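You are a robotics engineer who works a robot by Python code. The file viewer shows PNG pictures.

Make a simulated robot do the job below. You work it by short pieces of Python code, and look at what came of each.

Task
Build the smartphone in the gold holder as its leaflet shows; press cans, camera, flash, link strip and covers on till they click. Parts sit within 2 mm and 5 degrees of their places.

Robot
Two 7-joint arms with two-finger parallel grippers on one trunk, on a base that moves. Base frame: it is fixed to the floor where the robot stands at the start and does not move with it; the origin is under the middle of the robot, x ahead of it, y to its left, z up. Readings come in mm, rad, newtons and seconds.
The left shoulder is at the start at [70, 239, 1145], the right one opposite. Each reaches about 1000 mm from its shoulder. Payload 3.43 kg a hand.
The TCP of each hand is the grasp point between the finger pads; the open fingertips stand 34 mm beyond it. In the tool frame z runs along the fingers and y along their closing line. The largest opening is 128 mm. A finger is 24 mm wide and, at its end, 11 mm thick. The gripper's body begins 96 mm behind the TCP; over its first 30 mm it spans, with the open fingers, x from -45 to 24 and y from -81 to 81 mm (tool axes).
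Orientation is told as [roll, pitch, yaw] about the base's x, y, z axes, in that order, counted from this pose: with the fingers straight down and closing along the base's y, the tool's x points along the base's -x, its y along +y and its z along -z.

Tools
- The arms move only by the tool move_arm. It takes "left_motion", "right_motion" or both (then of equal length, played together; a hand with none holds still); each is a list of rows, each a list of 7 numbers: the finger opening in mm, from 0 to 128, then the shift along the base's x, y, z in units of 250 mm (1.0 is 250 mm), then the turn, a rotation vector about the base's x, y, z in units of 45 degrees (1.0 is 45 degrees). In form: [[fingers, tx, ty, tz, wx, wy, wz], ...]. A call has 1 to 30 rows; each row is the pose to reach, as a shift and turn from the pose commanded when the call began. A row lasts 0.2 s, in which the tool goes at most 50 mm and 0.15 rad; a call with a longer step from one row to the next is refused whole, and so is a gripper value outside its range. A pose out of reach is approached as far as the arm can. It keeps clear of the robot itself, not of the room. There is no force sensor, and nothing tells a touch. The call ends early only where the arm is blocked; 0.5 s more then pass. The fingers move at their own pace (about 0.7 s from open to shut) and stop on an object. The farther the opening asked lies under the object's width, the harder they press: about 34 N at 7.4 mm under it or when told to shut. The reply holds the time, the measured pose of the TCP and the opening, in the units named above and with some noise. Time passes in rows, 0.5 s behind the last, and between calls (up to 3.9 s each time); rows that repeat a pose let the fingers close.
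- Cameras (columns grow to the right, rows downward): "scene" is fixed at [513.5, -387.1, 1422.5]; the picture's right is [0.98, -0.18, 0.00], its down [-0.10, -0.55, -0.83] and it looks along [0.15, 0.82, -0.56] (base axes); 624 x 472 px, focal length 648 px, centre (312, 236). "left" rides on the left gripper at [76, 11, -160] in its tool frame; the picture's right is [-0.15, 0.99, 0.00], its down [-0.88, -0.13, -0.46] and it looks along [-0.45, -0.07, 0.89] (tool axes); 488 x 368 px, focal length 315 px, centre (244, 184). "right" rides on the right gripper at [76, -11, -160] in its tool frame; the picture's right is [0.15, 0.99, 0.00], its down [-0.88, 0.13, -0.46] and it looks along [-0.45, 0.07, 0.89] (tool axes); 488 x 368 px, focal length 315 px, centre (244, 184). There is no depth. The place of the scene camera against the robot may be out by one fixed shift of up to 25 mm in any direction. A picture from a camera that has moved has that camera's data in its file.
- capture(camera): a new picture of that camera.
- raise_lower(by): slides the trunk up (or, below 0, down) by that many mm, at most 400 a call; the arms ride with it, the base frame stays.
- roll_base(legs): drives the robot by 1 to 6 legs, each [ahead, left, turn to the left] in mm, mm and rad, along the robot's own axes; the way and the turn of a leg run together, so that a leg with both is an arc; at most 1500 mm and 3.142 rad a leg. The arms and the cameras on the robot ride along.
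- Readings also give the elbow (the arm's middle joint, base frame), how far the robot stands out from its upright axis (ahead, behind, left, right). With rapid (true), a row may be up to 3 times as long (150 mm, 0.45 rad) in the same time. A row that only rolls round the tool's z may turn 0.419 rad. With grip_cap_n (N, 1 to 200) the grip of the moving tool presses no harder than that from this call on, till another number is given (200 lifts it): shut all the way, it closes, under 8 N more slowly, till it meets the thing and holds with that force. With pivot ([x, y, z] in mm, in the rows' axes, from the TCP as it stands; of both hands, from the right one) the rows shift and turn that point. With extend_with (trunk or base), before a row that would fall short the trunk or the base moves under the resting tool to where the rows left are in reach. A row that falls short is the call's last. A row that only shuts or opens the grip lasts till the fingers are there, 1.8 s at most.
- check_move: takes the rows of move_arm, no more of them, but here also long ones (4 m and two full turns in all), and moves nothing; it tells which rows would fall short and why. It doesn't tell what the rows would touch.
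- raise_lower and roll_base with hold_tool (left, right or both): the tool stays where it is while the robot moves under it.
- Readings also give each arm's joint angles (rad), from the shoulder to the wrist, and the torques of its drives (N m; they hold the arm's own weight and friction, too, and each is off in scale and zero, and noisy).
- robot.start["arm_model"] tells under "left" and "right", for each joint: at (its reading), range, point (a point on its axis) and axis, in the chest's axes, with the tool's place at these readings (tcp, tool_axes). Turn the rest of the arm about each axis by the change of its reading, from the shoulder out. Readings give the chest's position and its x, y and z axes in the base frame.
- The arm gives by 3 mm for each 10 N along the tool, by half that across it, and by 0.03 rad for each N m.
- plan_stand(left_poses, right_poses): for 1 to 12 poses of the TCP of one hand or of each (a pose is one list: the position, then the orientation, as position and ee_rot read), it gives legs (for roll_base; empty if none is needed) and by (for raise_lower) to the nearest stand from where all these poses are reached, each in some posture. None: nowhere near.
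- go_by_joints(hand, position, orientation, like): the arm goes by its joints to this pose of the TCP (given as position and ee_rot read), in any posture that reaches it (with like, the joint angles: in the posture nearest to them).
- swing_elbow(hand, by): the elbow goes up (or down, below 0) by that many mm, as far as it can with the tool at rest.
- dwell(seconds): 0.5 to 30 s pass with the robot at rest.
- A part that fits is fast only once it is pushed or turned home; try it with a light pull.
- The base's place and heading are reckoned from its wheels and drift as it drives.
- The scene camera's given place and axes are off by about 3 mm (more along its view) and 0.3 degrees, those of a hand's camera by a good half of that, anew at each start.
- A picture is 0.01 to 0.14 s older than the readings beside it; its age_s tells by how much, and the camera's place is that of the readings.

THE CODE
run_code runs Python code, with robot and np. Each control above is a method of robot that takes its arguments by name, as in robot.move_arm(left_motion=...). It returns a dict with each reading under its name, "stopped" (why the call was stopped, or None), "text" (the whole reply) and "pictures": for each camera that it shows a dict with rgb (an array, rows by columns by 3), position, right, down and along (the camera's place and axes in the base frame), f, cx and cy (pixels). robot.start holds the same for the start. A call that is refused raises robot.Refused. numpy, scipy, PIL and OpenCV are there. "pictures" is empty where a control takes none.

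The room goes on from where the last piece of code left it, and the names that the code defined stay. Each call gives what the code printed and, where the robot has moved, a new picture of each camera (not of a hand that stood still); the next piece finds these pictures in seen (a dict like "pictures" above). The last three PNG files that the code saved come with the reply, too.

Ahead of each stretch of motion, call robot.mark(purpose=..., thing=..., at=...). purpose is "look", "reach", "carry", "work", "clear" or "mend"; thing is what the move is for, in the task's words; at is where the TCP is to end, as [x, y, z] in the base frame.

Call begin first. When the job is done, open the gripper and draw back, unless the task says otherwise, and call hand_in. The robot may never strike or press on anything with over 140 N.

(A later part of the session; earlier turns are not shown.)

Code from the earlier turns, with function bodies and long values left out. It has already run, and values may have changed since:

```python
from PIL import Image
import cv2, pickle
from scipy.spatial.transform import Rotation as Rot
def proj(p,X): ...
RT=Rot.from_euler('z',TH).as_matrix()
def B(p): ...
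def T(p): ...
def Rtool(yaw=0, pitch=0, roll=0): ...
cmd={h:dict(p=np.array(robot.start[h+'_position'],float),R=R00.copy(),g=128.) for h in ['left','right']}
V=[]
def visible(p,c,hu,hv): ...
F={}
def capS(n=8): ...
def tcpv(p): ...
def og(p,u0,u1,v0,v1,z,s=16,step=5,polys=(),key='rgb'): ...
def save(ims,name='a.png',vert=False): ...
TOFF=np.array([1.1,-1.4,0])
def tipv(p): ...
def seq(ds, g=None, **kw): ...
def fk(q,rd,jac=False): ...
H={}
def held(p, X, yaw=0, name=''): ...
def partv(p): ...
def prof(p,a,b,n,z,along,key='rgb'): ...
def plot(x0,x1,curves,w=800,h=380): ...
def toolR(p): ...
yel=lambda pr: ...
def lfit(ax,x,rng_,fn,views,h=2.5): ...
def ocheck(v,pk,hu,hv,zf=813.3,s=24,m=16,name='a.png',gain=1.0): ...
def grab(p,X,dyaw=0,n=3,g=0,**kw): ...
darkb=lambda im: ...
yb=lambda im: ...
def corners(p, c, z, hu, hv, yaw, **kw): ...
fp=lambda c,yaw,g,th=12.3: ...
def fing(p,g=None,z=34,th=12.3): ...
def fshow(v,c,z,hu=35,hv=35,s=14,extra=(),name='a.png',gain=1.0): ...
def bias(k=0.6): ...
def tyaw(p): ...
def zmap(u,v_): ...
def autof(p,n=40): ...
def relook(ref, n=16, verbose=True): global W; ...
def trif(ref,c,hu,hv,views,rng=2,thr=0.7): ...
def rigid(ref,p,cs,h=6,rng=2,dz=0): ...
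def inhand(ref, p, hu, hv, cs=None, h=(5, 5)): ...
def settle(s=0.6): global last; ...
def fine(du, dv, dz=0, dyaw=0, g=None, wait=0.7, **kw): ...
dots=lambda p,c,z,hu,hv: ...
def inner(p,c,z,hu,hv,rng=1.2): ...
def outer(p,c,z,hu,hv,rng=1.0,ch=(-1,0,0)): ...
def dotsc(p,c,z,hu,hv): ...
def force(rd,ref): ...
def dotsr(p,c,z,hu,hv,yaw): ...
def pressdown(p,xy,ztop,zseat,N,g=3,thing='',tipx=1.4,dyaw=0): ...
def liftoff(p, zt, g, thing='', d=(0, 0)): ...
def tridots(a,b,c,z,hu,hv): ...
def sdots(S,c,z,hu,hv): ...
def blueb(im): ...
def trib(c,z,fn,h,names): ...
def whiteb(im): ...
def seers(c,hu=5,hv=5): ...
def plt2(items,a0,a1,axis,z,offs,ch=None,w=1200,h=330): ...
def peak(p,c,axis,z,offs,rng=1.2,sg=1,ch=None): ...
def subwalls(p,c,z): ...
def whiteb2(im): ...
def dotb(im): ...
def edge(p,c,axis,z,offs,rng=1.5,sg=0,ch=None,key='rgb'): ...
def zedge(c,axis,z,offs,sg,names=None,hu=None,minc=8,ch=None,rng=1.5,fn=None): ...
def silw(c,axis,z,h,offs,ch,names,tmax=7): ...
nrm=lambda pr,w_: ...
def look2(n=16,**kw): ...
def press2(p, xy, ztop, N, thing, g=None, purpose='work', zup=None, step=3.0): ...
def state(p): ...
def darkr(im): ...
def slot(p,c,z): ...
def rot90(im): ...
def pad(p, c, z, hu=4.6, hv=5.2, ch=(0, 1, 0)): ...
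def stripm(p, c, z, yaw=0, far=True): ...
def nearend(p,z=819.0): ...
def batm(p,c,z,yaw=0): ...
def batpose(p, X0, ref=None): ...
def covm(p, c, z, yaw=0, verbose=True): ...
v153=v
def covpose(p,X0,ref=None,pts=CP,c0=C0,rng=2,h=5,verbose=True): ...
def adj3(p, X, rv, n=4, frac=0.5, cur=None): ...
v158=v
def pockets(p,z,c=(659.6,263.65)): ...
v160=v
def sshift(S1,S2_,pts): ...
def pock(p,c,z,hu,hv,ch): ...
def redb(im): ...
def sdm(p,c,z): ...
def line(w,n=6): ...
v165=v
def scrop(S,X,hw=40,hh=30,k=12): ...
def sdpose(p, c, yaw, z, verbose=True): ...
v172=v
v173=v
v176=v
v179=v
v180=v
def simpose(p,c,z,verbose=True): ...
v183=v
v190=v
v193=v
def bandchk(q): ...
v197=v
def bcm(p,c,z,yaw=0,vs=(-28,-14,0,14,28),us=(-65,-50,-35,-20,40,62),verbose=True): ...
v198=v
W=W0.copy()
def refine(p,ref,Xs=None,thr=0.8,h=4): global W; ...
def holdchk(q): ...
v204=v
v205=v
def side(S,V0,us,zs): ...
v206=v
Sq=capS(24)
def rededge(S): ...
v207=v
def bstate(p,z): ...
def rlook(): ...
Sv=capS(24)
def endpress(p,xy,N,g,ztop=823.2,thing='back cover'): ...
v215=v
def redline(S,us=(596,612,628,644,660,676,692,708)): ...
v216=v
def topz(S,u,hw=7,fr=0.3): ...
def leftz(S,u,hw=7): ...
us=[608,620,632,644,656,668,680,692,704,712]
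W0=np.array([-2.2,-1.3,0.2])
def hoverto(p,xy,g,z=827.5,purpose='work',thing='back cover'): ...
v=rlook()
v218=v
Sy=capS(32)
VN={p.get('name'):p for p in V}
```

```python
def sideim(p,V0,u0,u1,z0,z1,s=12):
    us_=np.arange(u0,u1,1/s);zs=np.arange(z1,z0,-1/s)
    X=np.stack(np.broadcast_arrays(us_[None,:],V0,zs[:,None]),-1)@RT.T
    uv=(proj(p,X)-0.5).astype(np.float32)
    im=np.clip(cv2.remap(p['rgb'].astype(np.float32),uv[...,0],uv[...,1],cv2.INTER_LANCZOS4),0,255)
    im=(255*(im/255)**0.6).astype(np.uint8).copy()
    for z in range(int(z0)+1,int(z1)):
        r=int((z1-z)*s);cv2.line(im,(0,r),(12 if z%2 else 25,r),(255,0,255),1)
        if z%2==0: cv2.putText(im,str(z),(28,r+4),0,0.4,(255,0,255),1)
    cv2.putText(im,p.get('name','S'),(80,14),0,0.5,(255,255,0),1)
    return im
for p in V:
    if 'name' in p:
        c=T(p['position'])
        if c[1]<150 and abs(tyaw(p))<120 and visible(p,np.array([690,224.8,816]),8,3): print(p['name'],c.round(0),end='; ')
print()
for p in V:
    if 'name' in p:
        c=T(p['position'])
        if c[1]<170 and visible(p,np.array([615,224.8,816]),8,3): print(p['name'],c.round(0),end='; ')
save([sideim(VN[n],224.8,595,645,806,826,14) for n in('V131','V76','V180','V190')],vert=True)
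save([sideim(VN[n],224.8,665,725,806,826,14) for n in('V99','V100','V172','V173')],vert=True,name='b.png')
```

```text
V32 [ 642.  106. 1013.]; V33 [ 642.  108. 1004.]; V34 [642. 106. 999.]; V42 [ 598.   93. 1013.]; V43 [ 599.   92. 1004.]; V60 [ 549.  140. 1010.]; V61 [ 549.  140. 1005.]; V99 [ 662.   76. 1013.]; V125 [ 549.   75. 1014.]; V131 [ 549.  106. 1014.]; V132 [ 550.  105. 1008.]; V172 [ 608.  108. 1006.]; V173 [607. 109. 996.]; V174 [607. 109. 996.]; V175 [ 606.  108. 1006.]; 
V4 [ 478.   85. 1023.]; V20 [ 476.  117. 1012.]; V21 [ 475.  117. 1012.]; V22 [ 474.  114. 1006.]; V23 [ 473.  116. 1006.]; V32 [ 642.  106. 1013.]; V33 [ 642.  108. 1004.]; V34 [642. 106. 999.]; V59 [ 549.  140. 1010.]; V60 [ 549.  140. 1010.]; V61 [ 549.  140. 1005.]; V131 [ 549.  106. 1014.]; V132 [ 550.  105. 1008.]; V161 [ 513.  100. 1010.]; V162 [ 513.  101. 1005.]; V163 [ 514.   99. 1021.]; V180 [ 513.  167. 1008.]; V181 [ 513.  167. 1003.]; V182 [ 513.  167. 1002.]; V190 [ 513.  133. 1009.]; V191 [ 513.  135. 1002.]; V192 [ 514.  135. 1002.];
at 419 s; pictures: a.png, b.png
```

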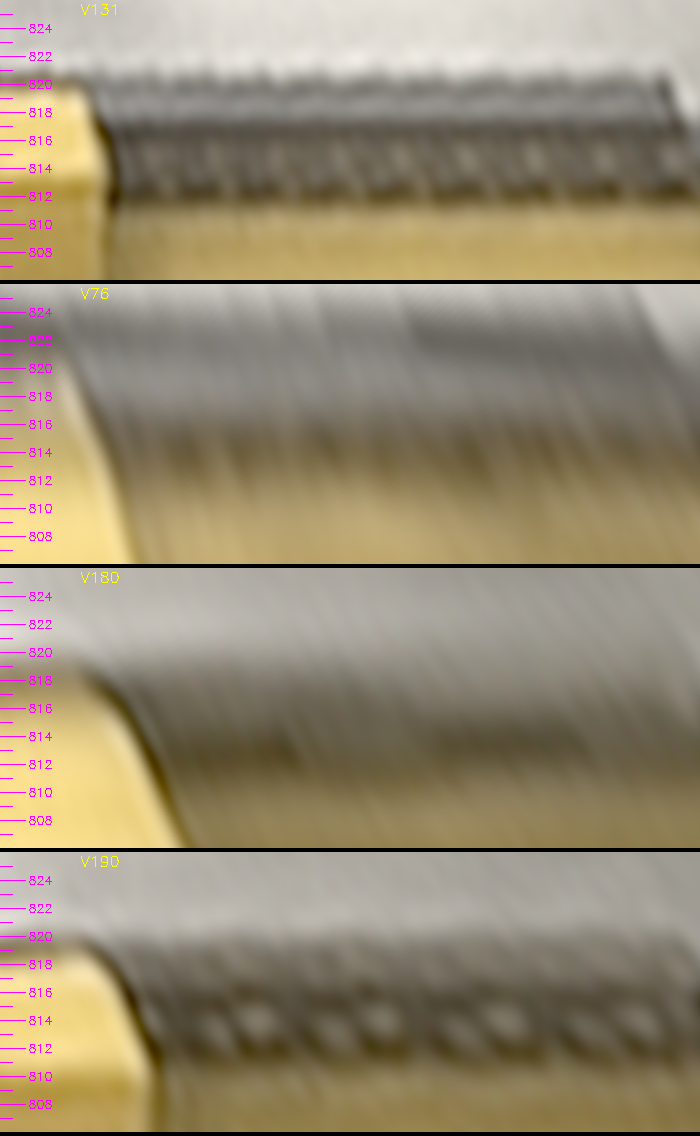

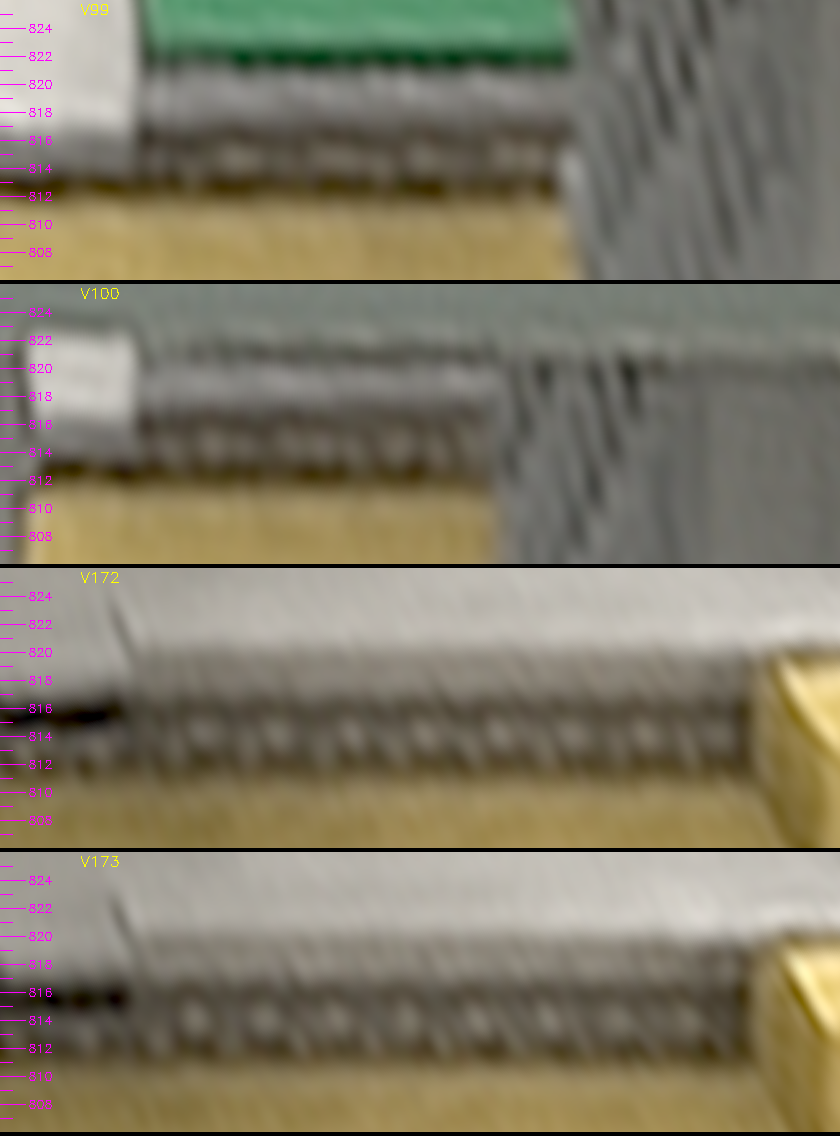

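```python
ims=[]
for n in('V183','V186','V189','V196'):
    p=VN[n];pr=prof(p,(685,422),(685,436),113,810,[[d,0] for d in np.linspace(-15,15,41)])
    ims.append(plot(422,436,[(pr[:,0],'R '+n),(pr[:,1],'G'),(pr[:,2],'B')],w=700,h=240))
ims2=[]
for n,u0,u1 in(('Sc',606,628),('Sv',606,628),('St',606,628),('Sy',695,715)):
    zs=np.arange(812,832.01,0.125);pr=side(globals()[n],224.75,np.arange(u0,u1,0.4),zs)
    ims2.append(plot(812,832,[(pr[:,0],'R '+n),(pr[:,1],'G'),(pr[:,2],'B')],w=800,h=240))
save([np.vstack(ims),np.vstack(ims2)])
save([og(v153,600,712,410,440,810,9,step=5),og(VN['V189'],600,720,410,440,810,9,step=5),og(v197,560,712,395,440,808.5,7,step=5)],name='b.png')
```

```text
at 419 s; pictures: a.png, b.png
```

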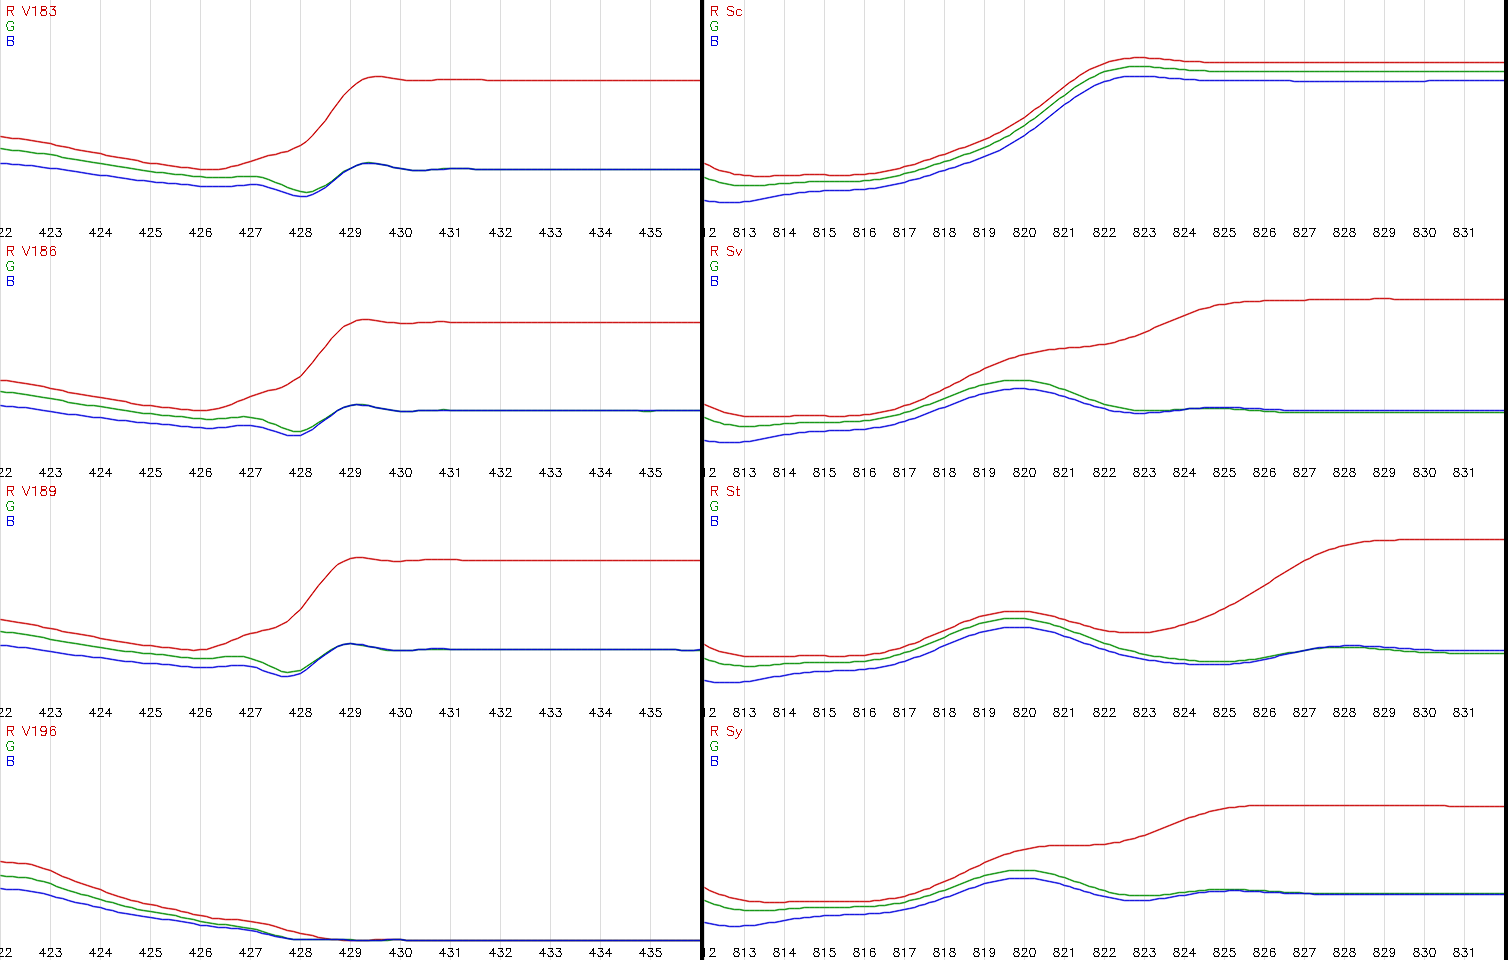

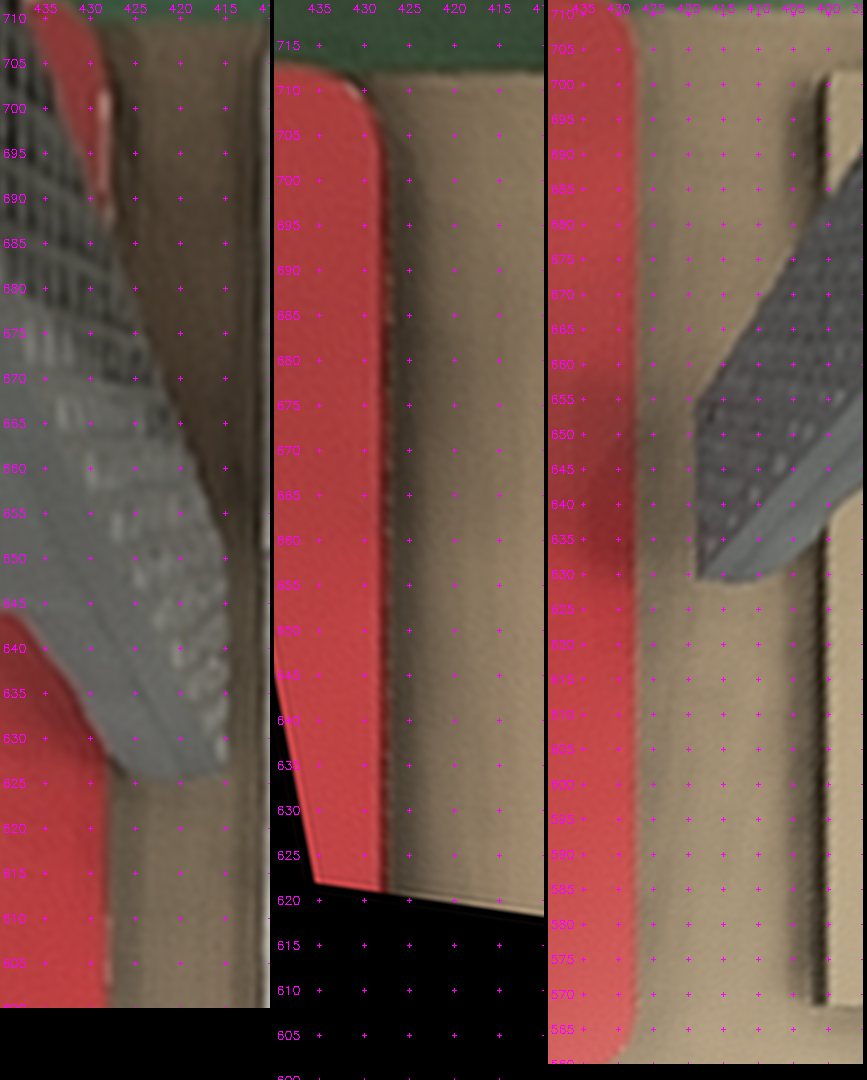

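```python
def avg(ns):
    return np.mean([og(VN[n],676,701,231,252,819.1,24,step=50).astype(float) for n in ns],0).astype(np.uint8)
ims=[avg(['V160']),avg(['V179']),avg(['V183','V185','V186','V187','V188','V189'])]
for im in ims:
    for x in (680.97,695.97): cv2.line(im,(0,int((701-x)*24)),(25,int((701-x)*24)),(0,255,255),1)
    for y in (236.05,247.05): cv2.line(im,(int((252-y)*24),0),(int((252-y)*24),25),(0,255,255),1)
save(ims)
cs=[];cs2=[]
for ns in(['V160'],['V179'],['V183','V185','V186','V187','V188','V189']):
    pr=np.mean([prof(VN[n],(677,241.5),(700,241.5),93,819.1,[[0,d] for d in np.linspace(-2,2,9)]) for n in ns],0)
    cs.append(plot(677,700,[(pr[:,0],'R '+ns[0]),(pr[:,1],'G'),(pr[:,2],'B')],w=800,h=260))
    pr=np.mean([prof(VN[n],(684,232),(684,251),77,819.1,[[d,0] for d in np.linspace(0.3,1.3,3)]) for n in ns],0)
    cs2.append(plot(232,251,[(pr[:,0],'R '+ns[0]),(pr[:,1],'G'),(pr[:,2],'B')],w=700,h=260))
save([np.vstack(cs),np.vstack(cs2)],name='b.png')
Image.fromarray(cv2.resize(np.clip(v153['rgb'],0,255).astype(np.uint8),None,fx=1.5,fy=1.5)).save('c.png')
```

```text
at 419 s; pictures: a.png, b.png, c.png
```

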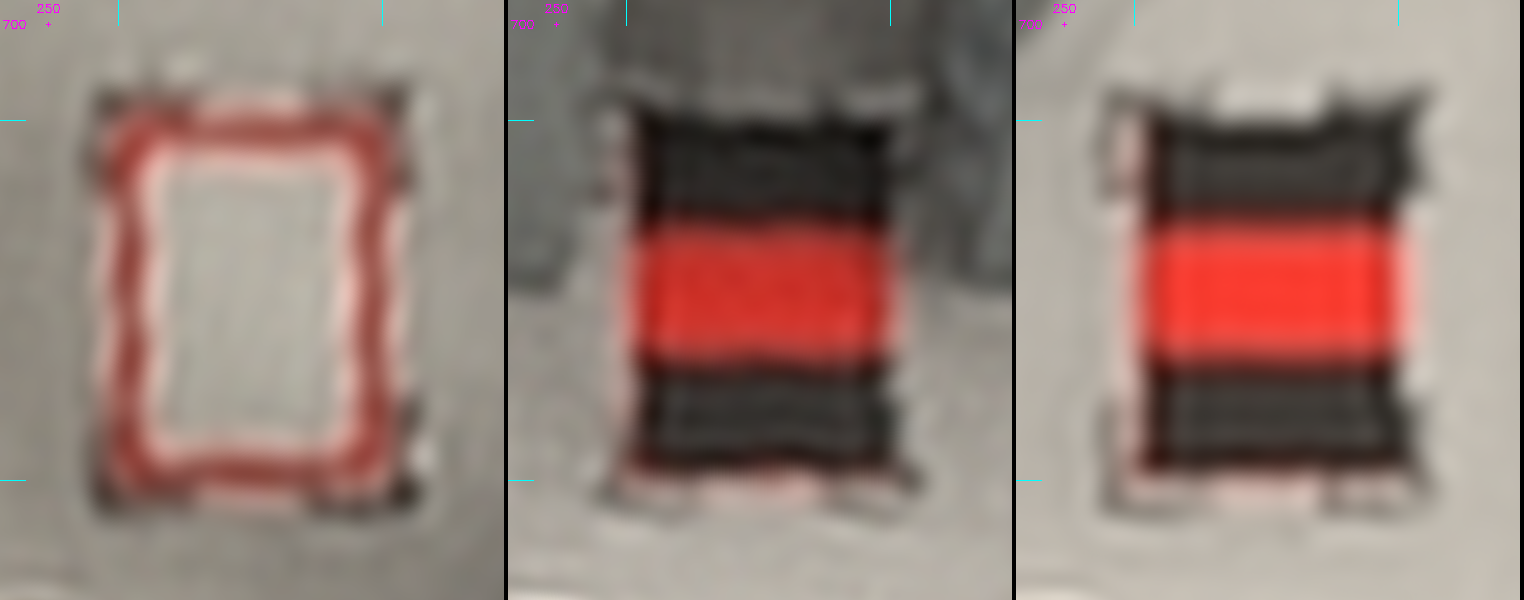

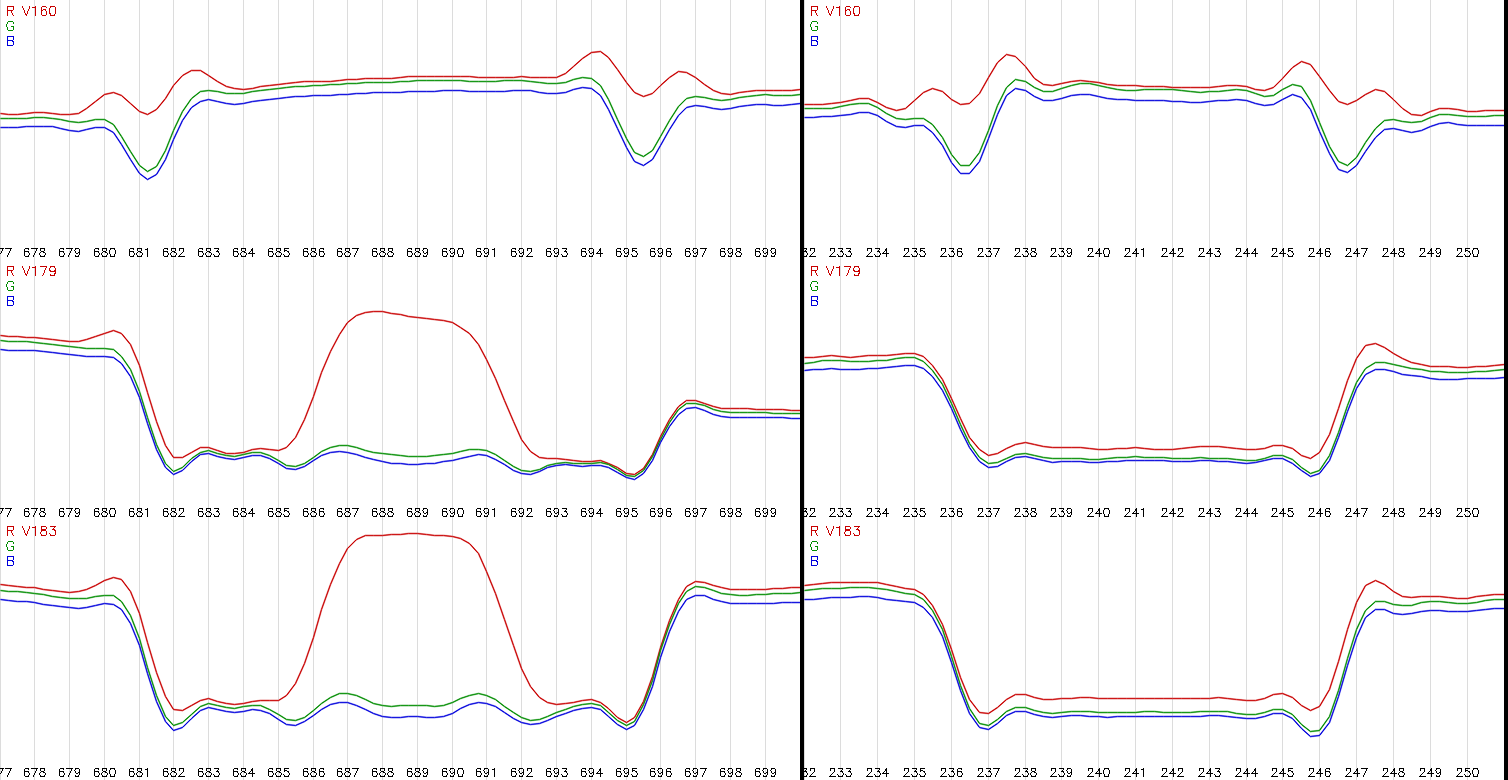

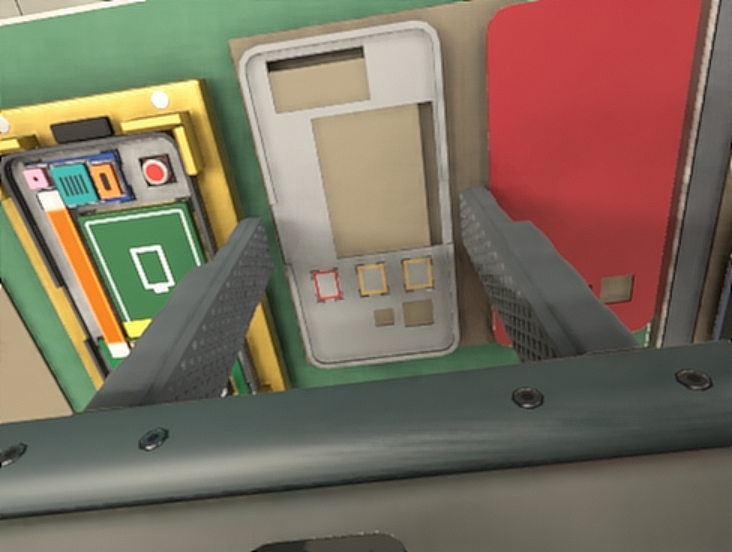

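```python
for q,ref in((v205,v204),(v206,v204),(v215,v218),(v216,v207)):
    rd=q['rd'];J=fk(rd['left_joint angles'],rd,True)[:3]/1000.
    t=np.array(rd['left_joint torques']);t0=np.array(ref['rd']['left_joint torques'])
    print(q['name'],'dtau',(t0-t).round(1),'Jz',J[2].round(3),'per joint N',((t0-t)/J[2]).round(0))
print(v218['rd'].keys())
print(tipv(v218),W,cmd['left']['g'])
```

```text
V205 dtau [20.5  5.8 15.1  3.1 -0.2 -1.  -0. ] Jz [ 0.53  0.05  0.36  0.07 -0.    0.    0.  ] per joint N [    38.    107.     42.     43.     80.  -2027. -48554.]
V206 dtau [29.   7.7 20.7  3.8 -0.1 -2.1 -0. ] Jz [ 0.54  0.05  0.36  0.07 -0.    0.    0.  ] per joint N [     54.     147.      57.      56.      34.   -2879. -258619.]
V215 dtau [25.2  5.8 18.3  4.5  1.2 -2.6 -0. ] Jz [ 0.48  0.06  0.35  0.06 -0.    0.    0.  ] per joint N [     53.     104.      52.      71.    -540.  -13908. -176065.]
V216 dtau [25.   7.9 17.8  3.6  0.2 -2.2 -0.1] Jz [ 0.59  0.05  0.35  0.08 -0.    0.    0.  ] per joint N [     42.     149.      51.      44.    -161.  -74653. -863336.]
dict_keys(['stopped', 'text', 't', 'left_position', 'left_ee_rot', 'left_finger_gap', 'left_joint angles', 'left_joint torques', 'left_elbow', 'right_position', 'right_ee_rot', 'right_finger_gap', 'right_joint angles', 'right_joint torques', 'right_elbow', 'trunk travel left (down, up)', 'robot x, y, heading', 'stands out', 'chest position', 'chest axes'])
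[639.42 265.05 828.86] [-2.62 -0.04  1.05] 42.0
at 419 s; pictures: none, as the robot has not moved
```

```python
def press3(p,xy,depth,g,ztop=823.1,lat=(-0.028,0.045),thing='back cover'):
    t=tipv(p);base=t[2]-(W[2]-W0[2])*0.6;d=np.array(xy)-(t[:2]-(W-W0)[:2]*0.6);g0=cmd['left']['g']
    z1=ztop+1.8-base;rows=[[d[0]*.3,d[1]*.3,0,g],[d[0]*.8,d[1]*.8,z1*0.2,g],[d[0],d[1],z1*0.6,g],[d[0],d[1],z1,g]]
    n=int(np.ceil(depth/3.2))
    for i in range(1,n+1):
        s=(depth+1.4)*i/n;e=max(0,s-1.4);rows.append([d[0]+lat[0]*e,d[1]+lat[1]*e,z1-s,g])
    robot.mark(purpose='work',thing=thing,at=B(np.array([xy[0],xy[1],ztop+34])).tolist())
    r=seq(rows,grip_cap_n=200);settle(0.5);return r
W0=np.array([-2.2,-1.2,0.3])
r=press3(v218,(658.9,263.7),40,42)
v=rlook();v219=v
rd=v['rd'];print(force(rd,v207['rd']),(np.array(v207['rd']['left_joint torques'])-rd['left_joint torques']).round(1),r['stopped'])
Sz=capS(32)
for n in('Sv','Sq','Sz'): print(n,'R',np.round([topz(globals()[n],u) for u in us],2))
print(redline(Sq).round(1));print(redline(Sz).round(1))
```

```text
t: 423.7
left_position: [603.6, 378.9, 858.3]
left_ee_rot: [0.001, -0.004, 0.183]
left_finger_gap: 41.5
left_joint angles: [1.19, 0.96, -1.148, 1.73, 1.37, -1.702, 0.894]
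left_joint torques: [19.22, 5.62, 9.43, 1.62, -0.74, 0.05, -0.04]
left_elbow: [327.1, 571.9, 1056.9]
right_position: [349.3, -59.3, 937.8]
right_ee_rot: [-0.001, 0.002, 0.0]
right_finger_gap: 128.1
right_joint angles: [1.595, 0.386, -1.485, 2.452, -1.485, 1.614, -1.072]
right_joint torques: [22.52, 1.4, 7.13, -2.52, -0.04, 0.3, 0.15]
right_elbow: [477.1, -370.9, 1158.5]
left joints allow a turn about the tool's z of: [3.84, -2.094]
trunk travel left (down, up): [-626.0, 314.0]
robot x, y, heading: [2.2, -1.3, 0.001]
stands out: [659.0, 299.0, 657.0, 444.0]
chest position: [4.4, 0.4, 1144.8]
chest axes: [[1.0, -0.0003, -0.0032], [0.0003, 1.0, -0.0007], [0.0032, 0.0007, 1.0]]
stopped in row 17 (left hand): the arm was blocked; the commanded pose is now the measured one
V219 tip [660.65 264.18 823.95] W [ 0.2  -1.86 41.06] n 13 med err 0.10 shift [0.08 0.21 0.2 ]
[ 0.18 -0.29 -0.22] [ 0.1  0.1 -0.2  0.2  0.   0.1  0. ] stopped in row 17 (left hand): the arm was blocked; the commanded pose is now the measured one
Sv R [823.25 823.2  823.2  823.2  823.25 829.   823.4  823.35 823.4  823.45]
Sq R [822.9  822.9  822.8  822.55 822.15 822.3  822.85 823.   823.15 823.25]
Sz R [823.3  823.2  823.05 822.65 818.25 818.6  819.8  823.3  823.35 823.45]
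[[302.3 302.5 302.5 302.7 304.8 303.7 301.5 302.8]
 [224.  223.4 223.4 223.4 223.3 223.2 223.5 223.6]]
[[302.6 302.7 302.7 302.9 304.8 300.3 300.8 302.8]
 [224.3 223.8 223.7 223.5 223.  223.4 223.7 223.9]]
at 424 s; pictures: scene, left
```

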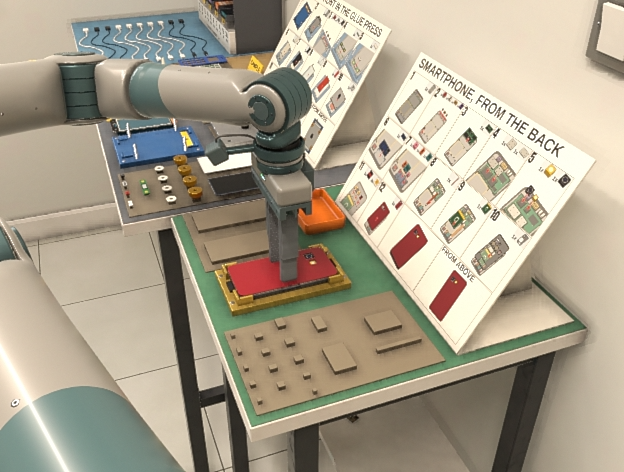

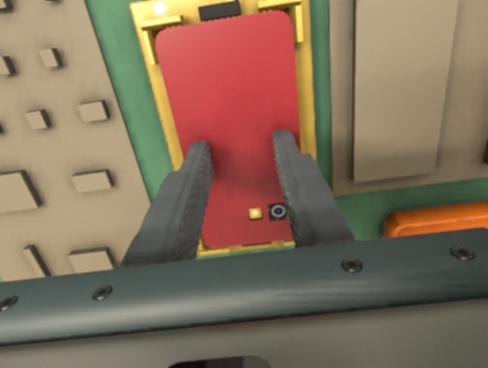

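```python
cmd['left']['R']=toolR(v219).copy()
W0=np.array([-2.2,-1.2,0.3]);W=W0.copy()
cmd['left']['p']=B(tcpv(v219)-W0)-cmd['left']['R']@TOFF
print(cmd['left']['p'],r['left_position'],np.degrees(T(Rot.from_matrix(cmd['left']['R']@Rtool(0).T).as_rotvec())))
def sprof(p,V0,u0,u1,z0=806,z1=828):
    zs=np.arange(z0,z1+.01,0.1);X=np.array([[[u,V0,z] for u in np.arange(u0,u1,0.3)] for z in zs])@RT.T
    uv=(proj(p,X)-0.5).astype(np.float32);y=cv2.remap(p['rgb'].astype(np.float32),uv[...,0],uv[...,1],cv2.INTER_LANCZOS4).mean(1)
    return y
def Y(y): return y@[0.299,0.587,0.114]
A=plot(806,828,[(Y(sprof(VN[n],224.8,606,636))*1.5,n) for n in('V131','V132','V161','V162','V163')],w=1100,h=330)
Bq=plot(806,828,[(Y(sprof(VN[n],224.8,682,702))*1.5,n) for n in('V99','V42','V172','V173','V175')],w=1100,h=330)
C=plot(806,828,[(Y(sprof(globals()[n],224.8,606,634))*1.3,n) for n in('S4','Sd','Sa','Sc','Sv')],w=1100,h=330)
save([A,Bq,C],vert=True)
save([scrop(globals()[n],[640,240,818],50,22,7)[0] for n in('S4','Sd','S3','Sa','Sc')],vert=True,name='b.png')
```

```text
[604.06 383.32 857.66] [603.6, 378.9, 858.3] [-0.06 -0.26 -0.09]
at 424 s; pictures: a.png, b.png
```

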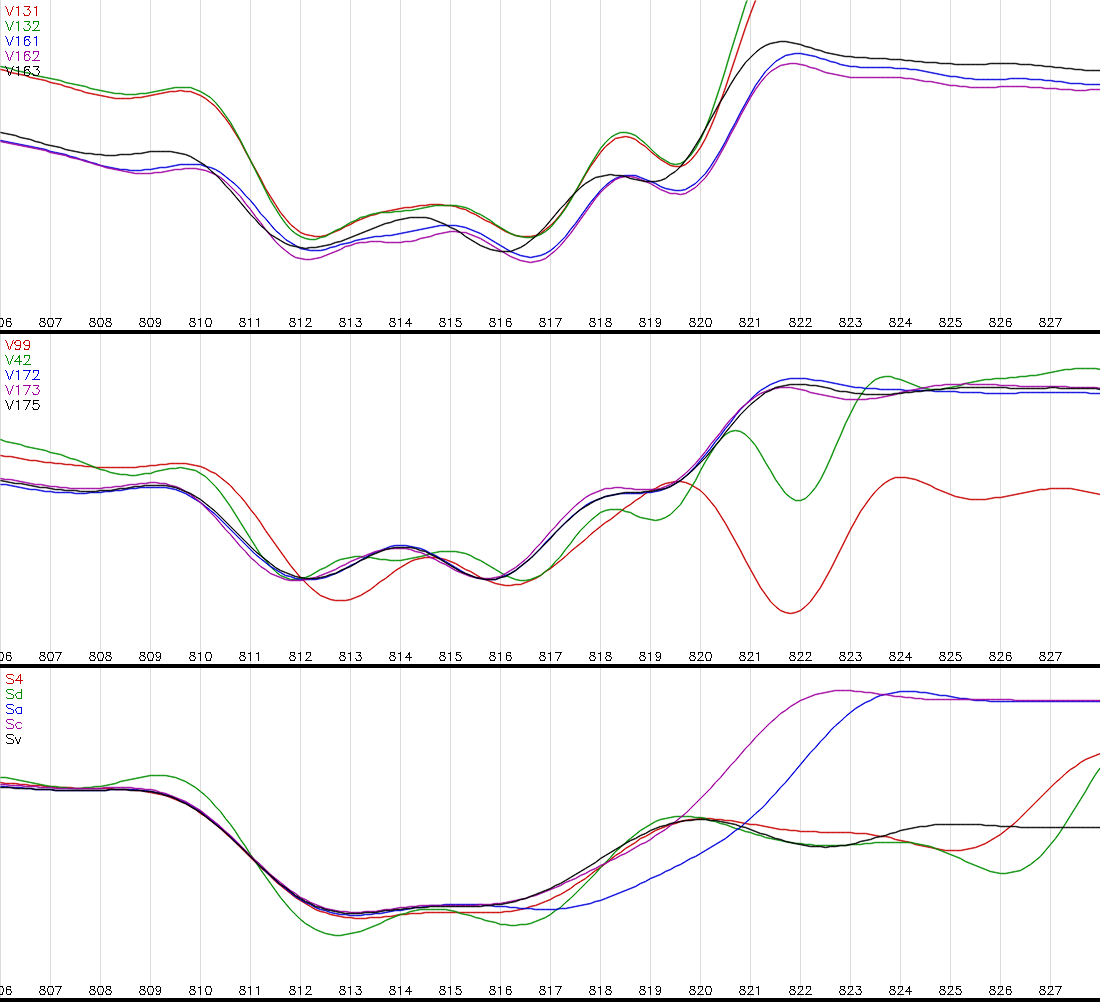

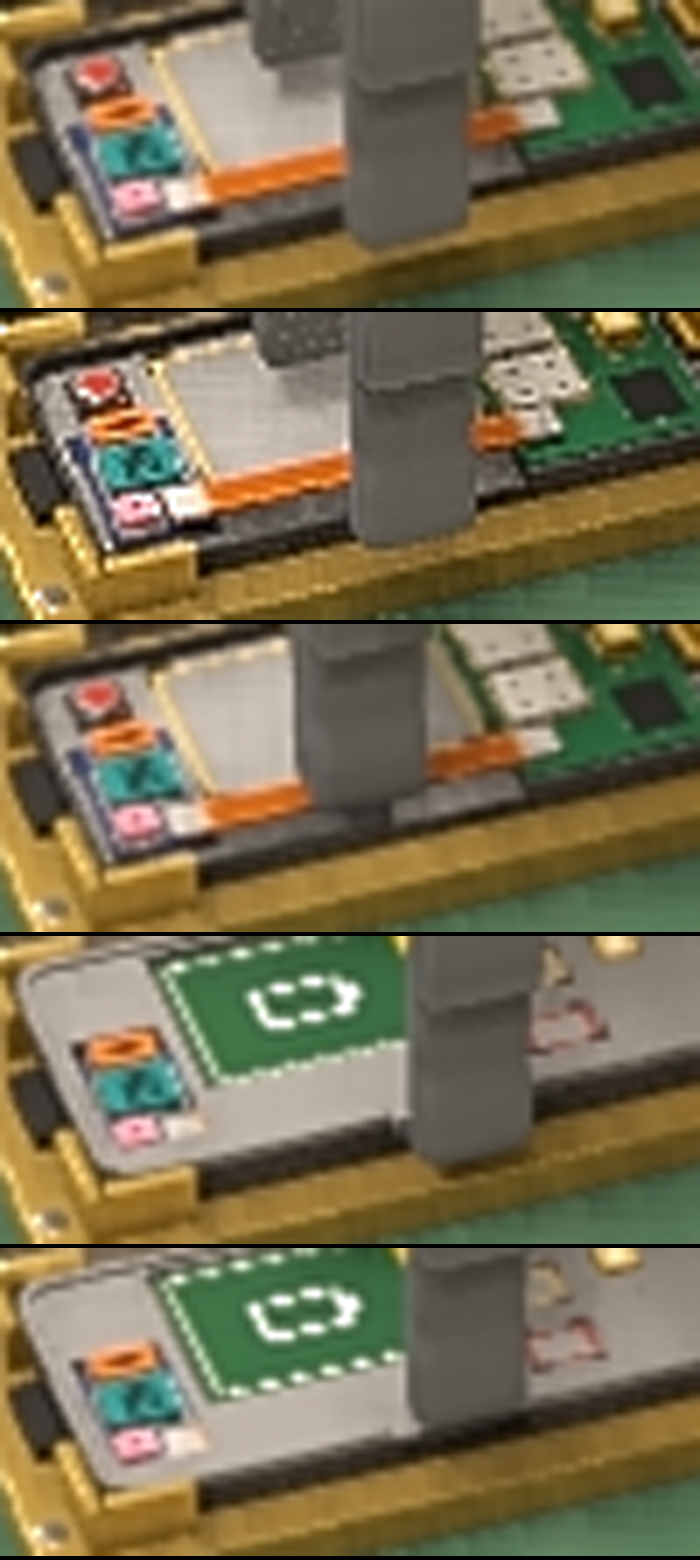

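```python
v=v219;H.clear();bstate(v,823.15) if False else None
t=tipv(v);d=np.array([659.0,263.7])-t[:2];up=827.5-t[2];dn=820.5-t[2]
robot.mark(purpose='mend',thing='back cover',at=B(np.array([659.0,263.7,820.5+34])).tolist())
r=seq([[0,0,up*0.7,42],[0,0,up,42],[d[0]*.5,d[1]*.5,up,85],[d[0],d[1],up,85],[d[0],d[1],up-1,85],[d[0],d[1],(up+dn)/2,85],[d[0],d[1],dn,85]],grip_cap_n=200);settle(0.6)
v=rlook();v220=v
print(force(v['rd'],v207['rd']),v['gap'],np.degrees(T(Rot.from_matrix(toolR(v)@Rtool(0).T).as_rotvec())));bstate(v,823.2);holdchk(v)
Sr2=capS(24);print(rededge(Sr2))
```

```text
V220 tip [659.1  263.71 819.81] W [-2.04 -1.1  -0.39] n 14 med err 0.14 shift [0.16 0.37 0.25]
[ 0.03 -0.04 -0.02] 85.1 [-0.21 -0.16 -0.09]
V220 centre 658.90 263.83 width 77.98 yaw -0.07 holes V 283.81 266.64 flN 704.71
V220 posts [308.28, 218.58] clamp [275.57, 252.08] 573.99 far 751.29 751.5
[302.7, 223.7, 223.7]
at 427 s; pictures: scene, left
```

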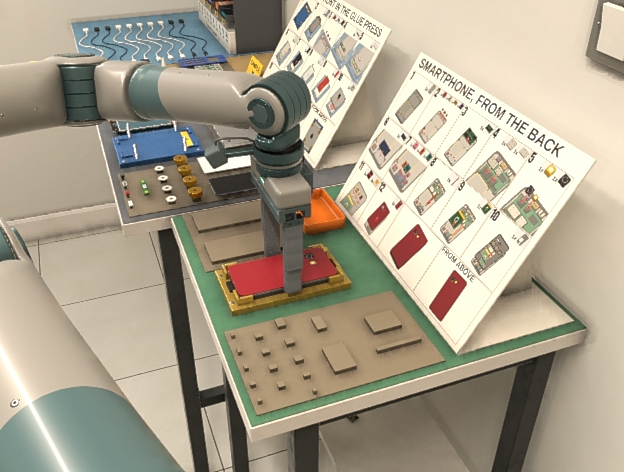

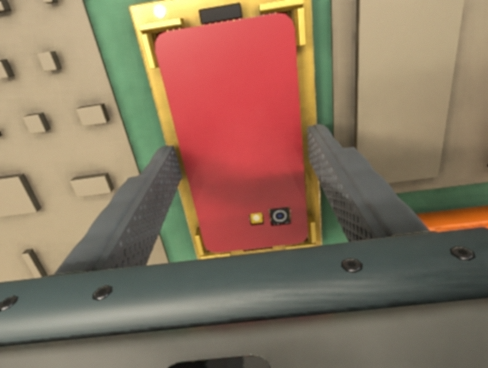

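```python
r=seq([[0,0,0.7,85],[0,0,0.7,81],[0,0,0.7,74.5]],grip_cap_n=10);settle(0.5)
v=rlook();v221=v;m=bstate(v,823.2)
held(v,[m['near']+77.05,(m['left']+m['right'])/2,823.2],0,'back');H['size']=(77,39)
print(v['gap'],force(v['rd'],v220['rd']),rededge(capS(16)))
robot.mark(purpose='work',thing='back cover',at=B(tcpv(v)+[0,0,1.3]).tolist())
r=seq([[0,0,0.6],[0,0,1.3]]);settle(0.6)
v=rlook();v222=v
X_,e_=partv(v)[:2];print(X_,e_,force(v['rd'],v220['rd']),v['gap']);bstate(v,X_[2])
St2=capS(24);print(rededge(St2))
```

```text
V221 tip [658.61 263.55 820.85] W [-2.55 -1.39 -0.05] n 16 med err 0.10 shift [ 0.1   0.12 -0.12]
V221 centre 658.87 263.77 width 77.90 yaw -0.03 holes V 283.70 266.67 flN 704.44
in hand at [-0.27  0.23 31.65]
77.2 [ 0.76 -0.12  0.89] [302.7, 223.7, 223.7]
V222 tip [658.61 263.56 820.87] W [-2.54 -1.38 -1.33] n 16 med err 0.09 shift [ 0.12  0.1  -0.1 ]
[658.87 263.79 823.23] [-0.01  0.01 -0.  ] [ 0.97 -0.46 -1.86] 77.2
V222 centre 658.87 263.80 width 77.90 yaw -0.02 holes V 283.80 266.70 flN 704.41
[302.7, 223.7, 223.7]
at 430 s; pictures: scene, left
```

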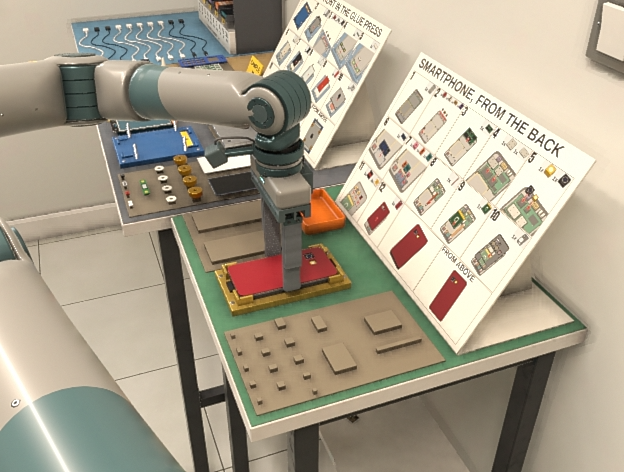

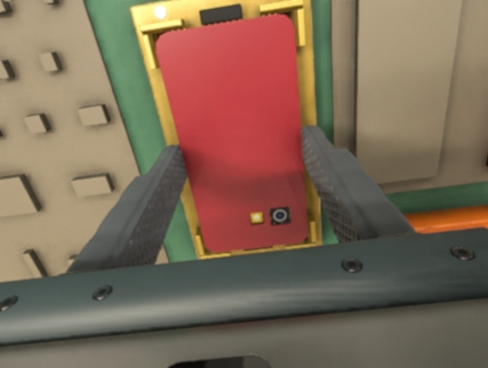

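```python
for i in range(3):
    r=seq([[0,0,0.5],[0,0,1.0]]);settle(0.5)
    v=rlook();X_,e_=partv(v)[:2];S_=capS(16)
    print('  pull',2.3+i,X_,force(v['rd'],v220['rd']),v['gap'],rededge(S_));bstate(v,X_[2])
    if X_[2]>823.8: break
v223=v
save([scrop(q,[660,250,820],72,30,8)[0] for q in(Sr2,S_)],vert=True)
```

```text
V223 tip [658.63 263.54 820.89] W [-2.45 -1.41 -2.31] n 16 med err 0.08 shift [ 0.19  0.12 -0.04]
  pull 2.3 [658.9  263.76 823.24] [-2.28 -0.13 -4.93] 77.2 [302.8, 223.8, 223.6]
V223 centre 658.86 263.76 width 77.88 yaw -0.05 holes V 283.70 266.65 flN 704.45
V224 tip [659.12 263.34 824.06] W [-2.01 -1.62 -0.14] n 15 med err 0.12 shift [-0.12  0.27  0.32]
  pull 3.3 [659.38 263.57 826.41] [-0.27 -0.05 -0.6 ] 77.2 [305.6, 226.3, 226.4]
V224 centre 659.47 263.58 width 77.86 yaw -0.03 holes V 283.58 266.58 flN 705.23
at 432 s; pictures: scene, a.png
```

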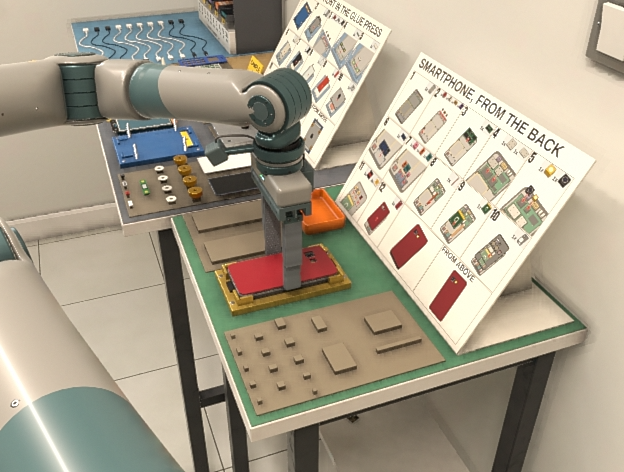

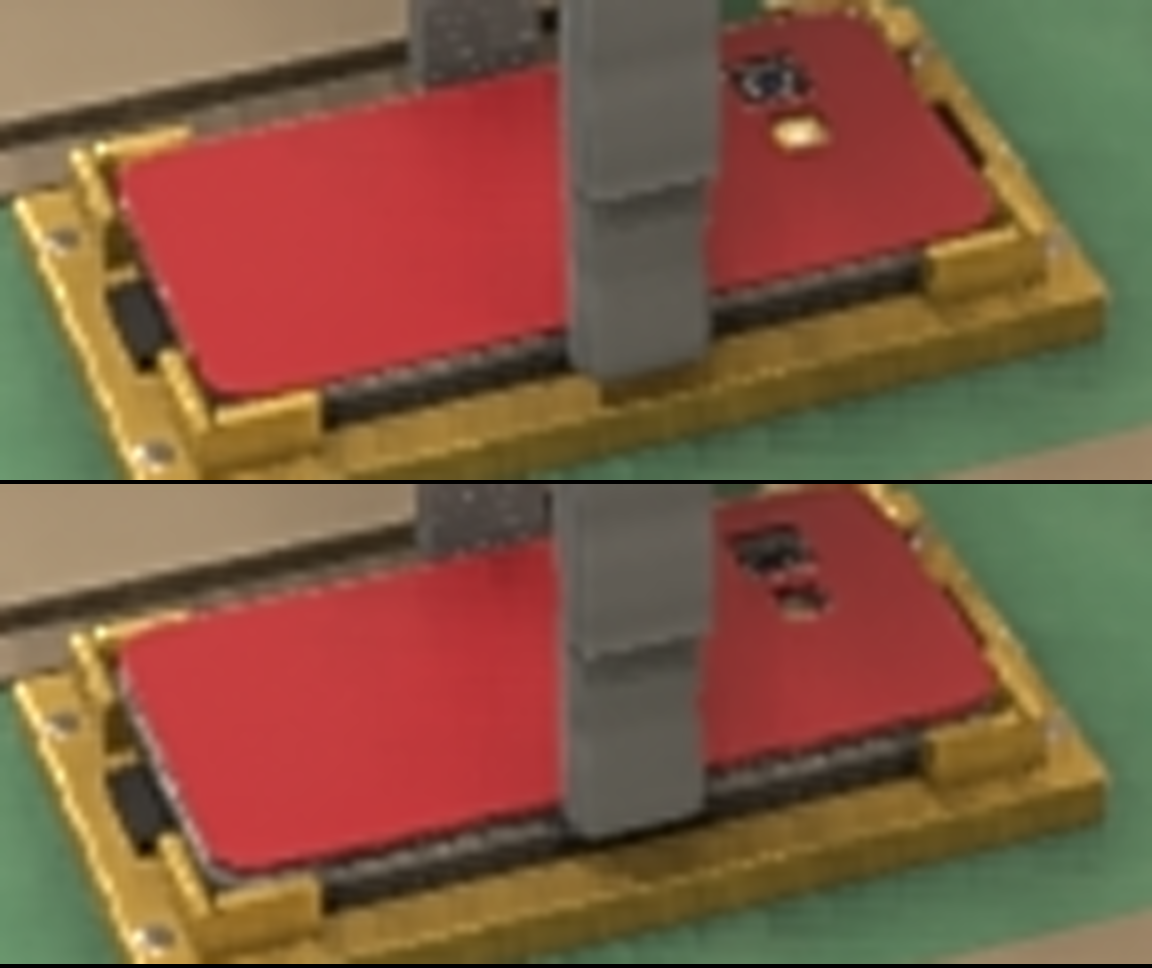

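```python
save([og(VN['V42'],645,705,35,120,810.5,9),og(VN['V112'],670,735,222,305,815.5,9)])
save([og(VN['V153'],578,700,222,310,815,7),og(VN['V131'],578,700,222,310,815,7),og(VN['V135'],578,700,222,310,815,7)],name='b.png')
```

```text
at 432 s; pictures: a.png, b.png
```

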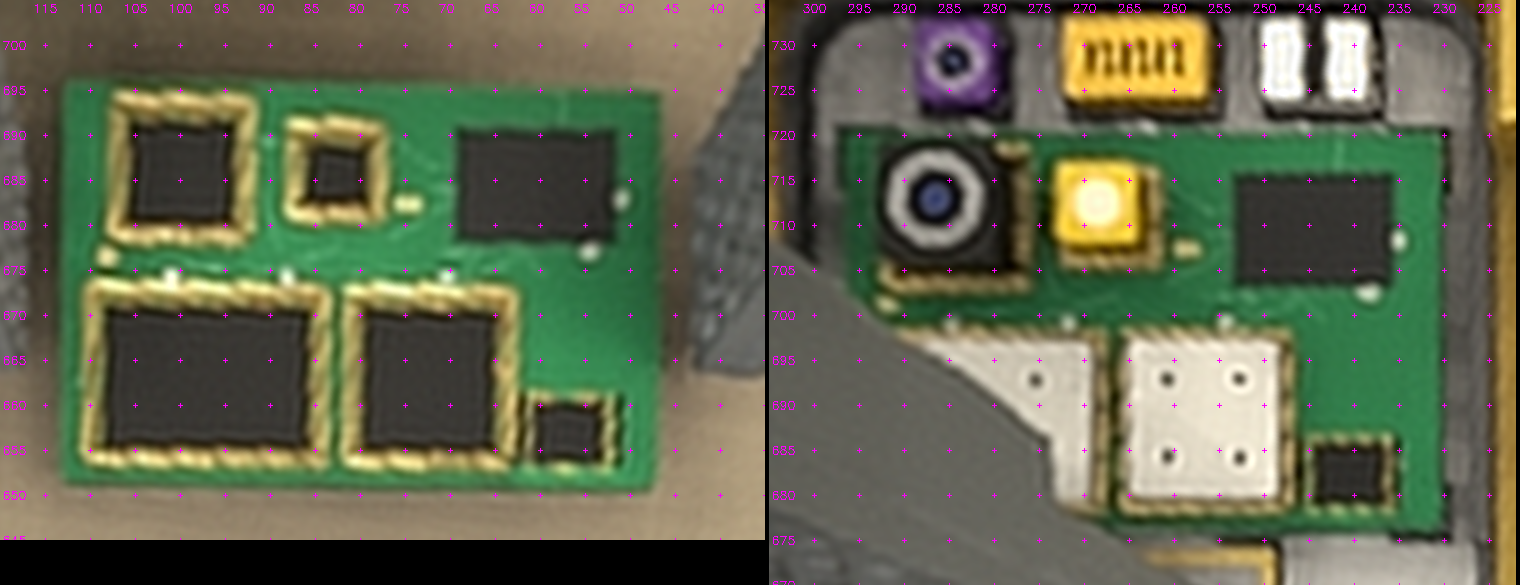

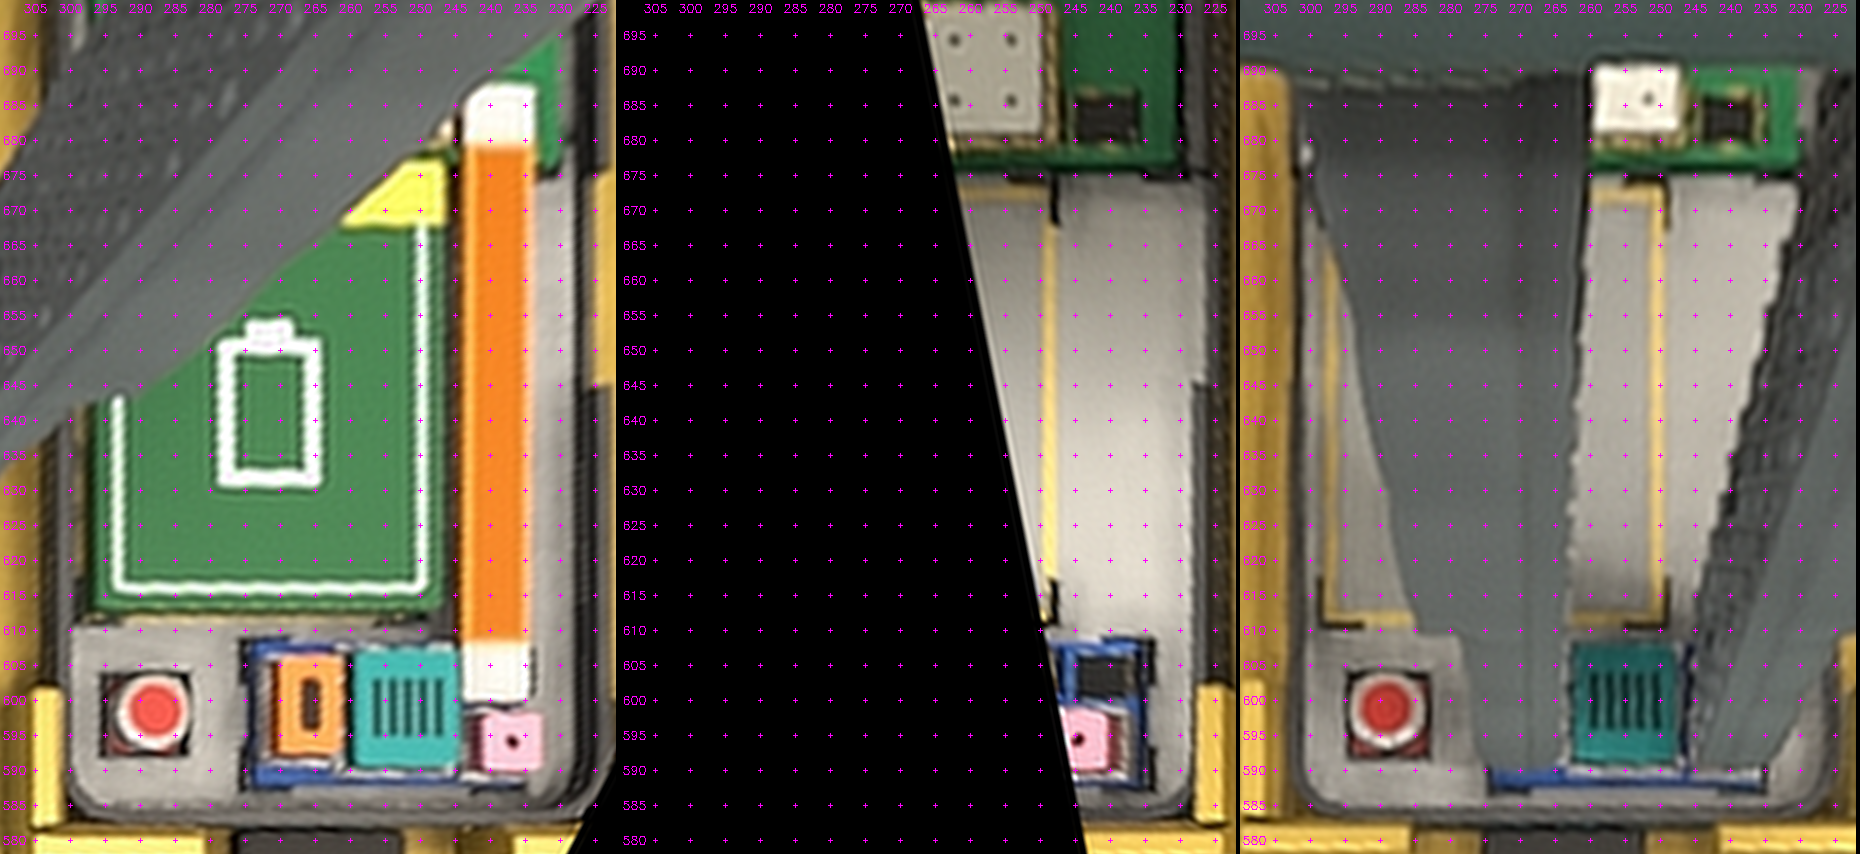

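```python
SEAT=np.array([658.9,263.75])
v=v223;X_=partv(v)[0];d=SEAT-(X_[:2]+[0.05,0]);W0=np.array([-2.2,-1.4,-0.1]);d=d+bias(0.4)[:2]
dz=827.3-X_[2]
robot.mark(purpose='mend',thing='back cover',at=B(tcpv(v)+[d[0],d[1],dz]).tolist())
r=seq([[0,0,3],[d[0]*.3,d[1]*.3,10],[d[0]*.7,d[1]*.7,17],[d[0],d[1],20],[d[0],d[1],20],[d[0],d[1],16],[d[0],d[1],9],[d[0],d[1],dz+2.5],[d[0],d[1],dz]]);settle(0.6)
v=rlook();v225=v
X_,e_=partv(v)[:2];print(X_,e_,v['gap']);bstate(v,X_[2]);holdchk(v)
```

```text
V225 tip [658.76 263.74 824.65] W [-1.95 -1.31 -0.44] n 16 med err 0.12 shift [ 0.01  0.09 -0.06]
[659.02 263.97 827.01] [ 0.03 -0.02 -0.01] 77.2
V225 centre 658.99 263.98 width 77.87 yaw -0.02 holes V 284.07 266.87 flN 705.05
V225 posts [308.16, 219.45] clamp [275.46, 252.01] 573.95 far 752.89 753.11
at 435 s; pictures: scene
```

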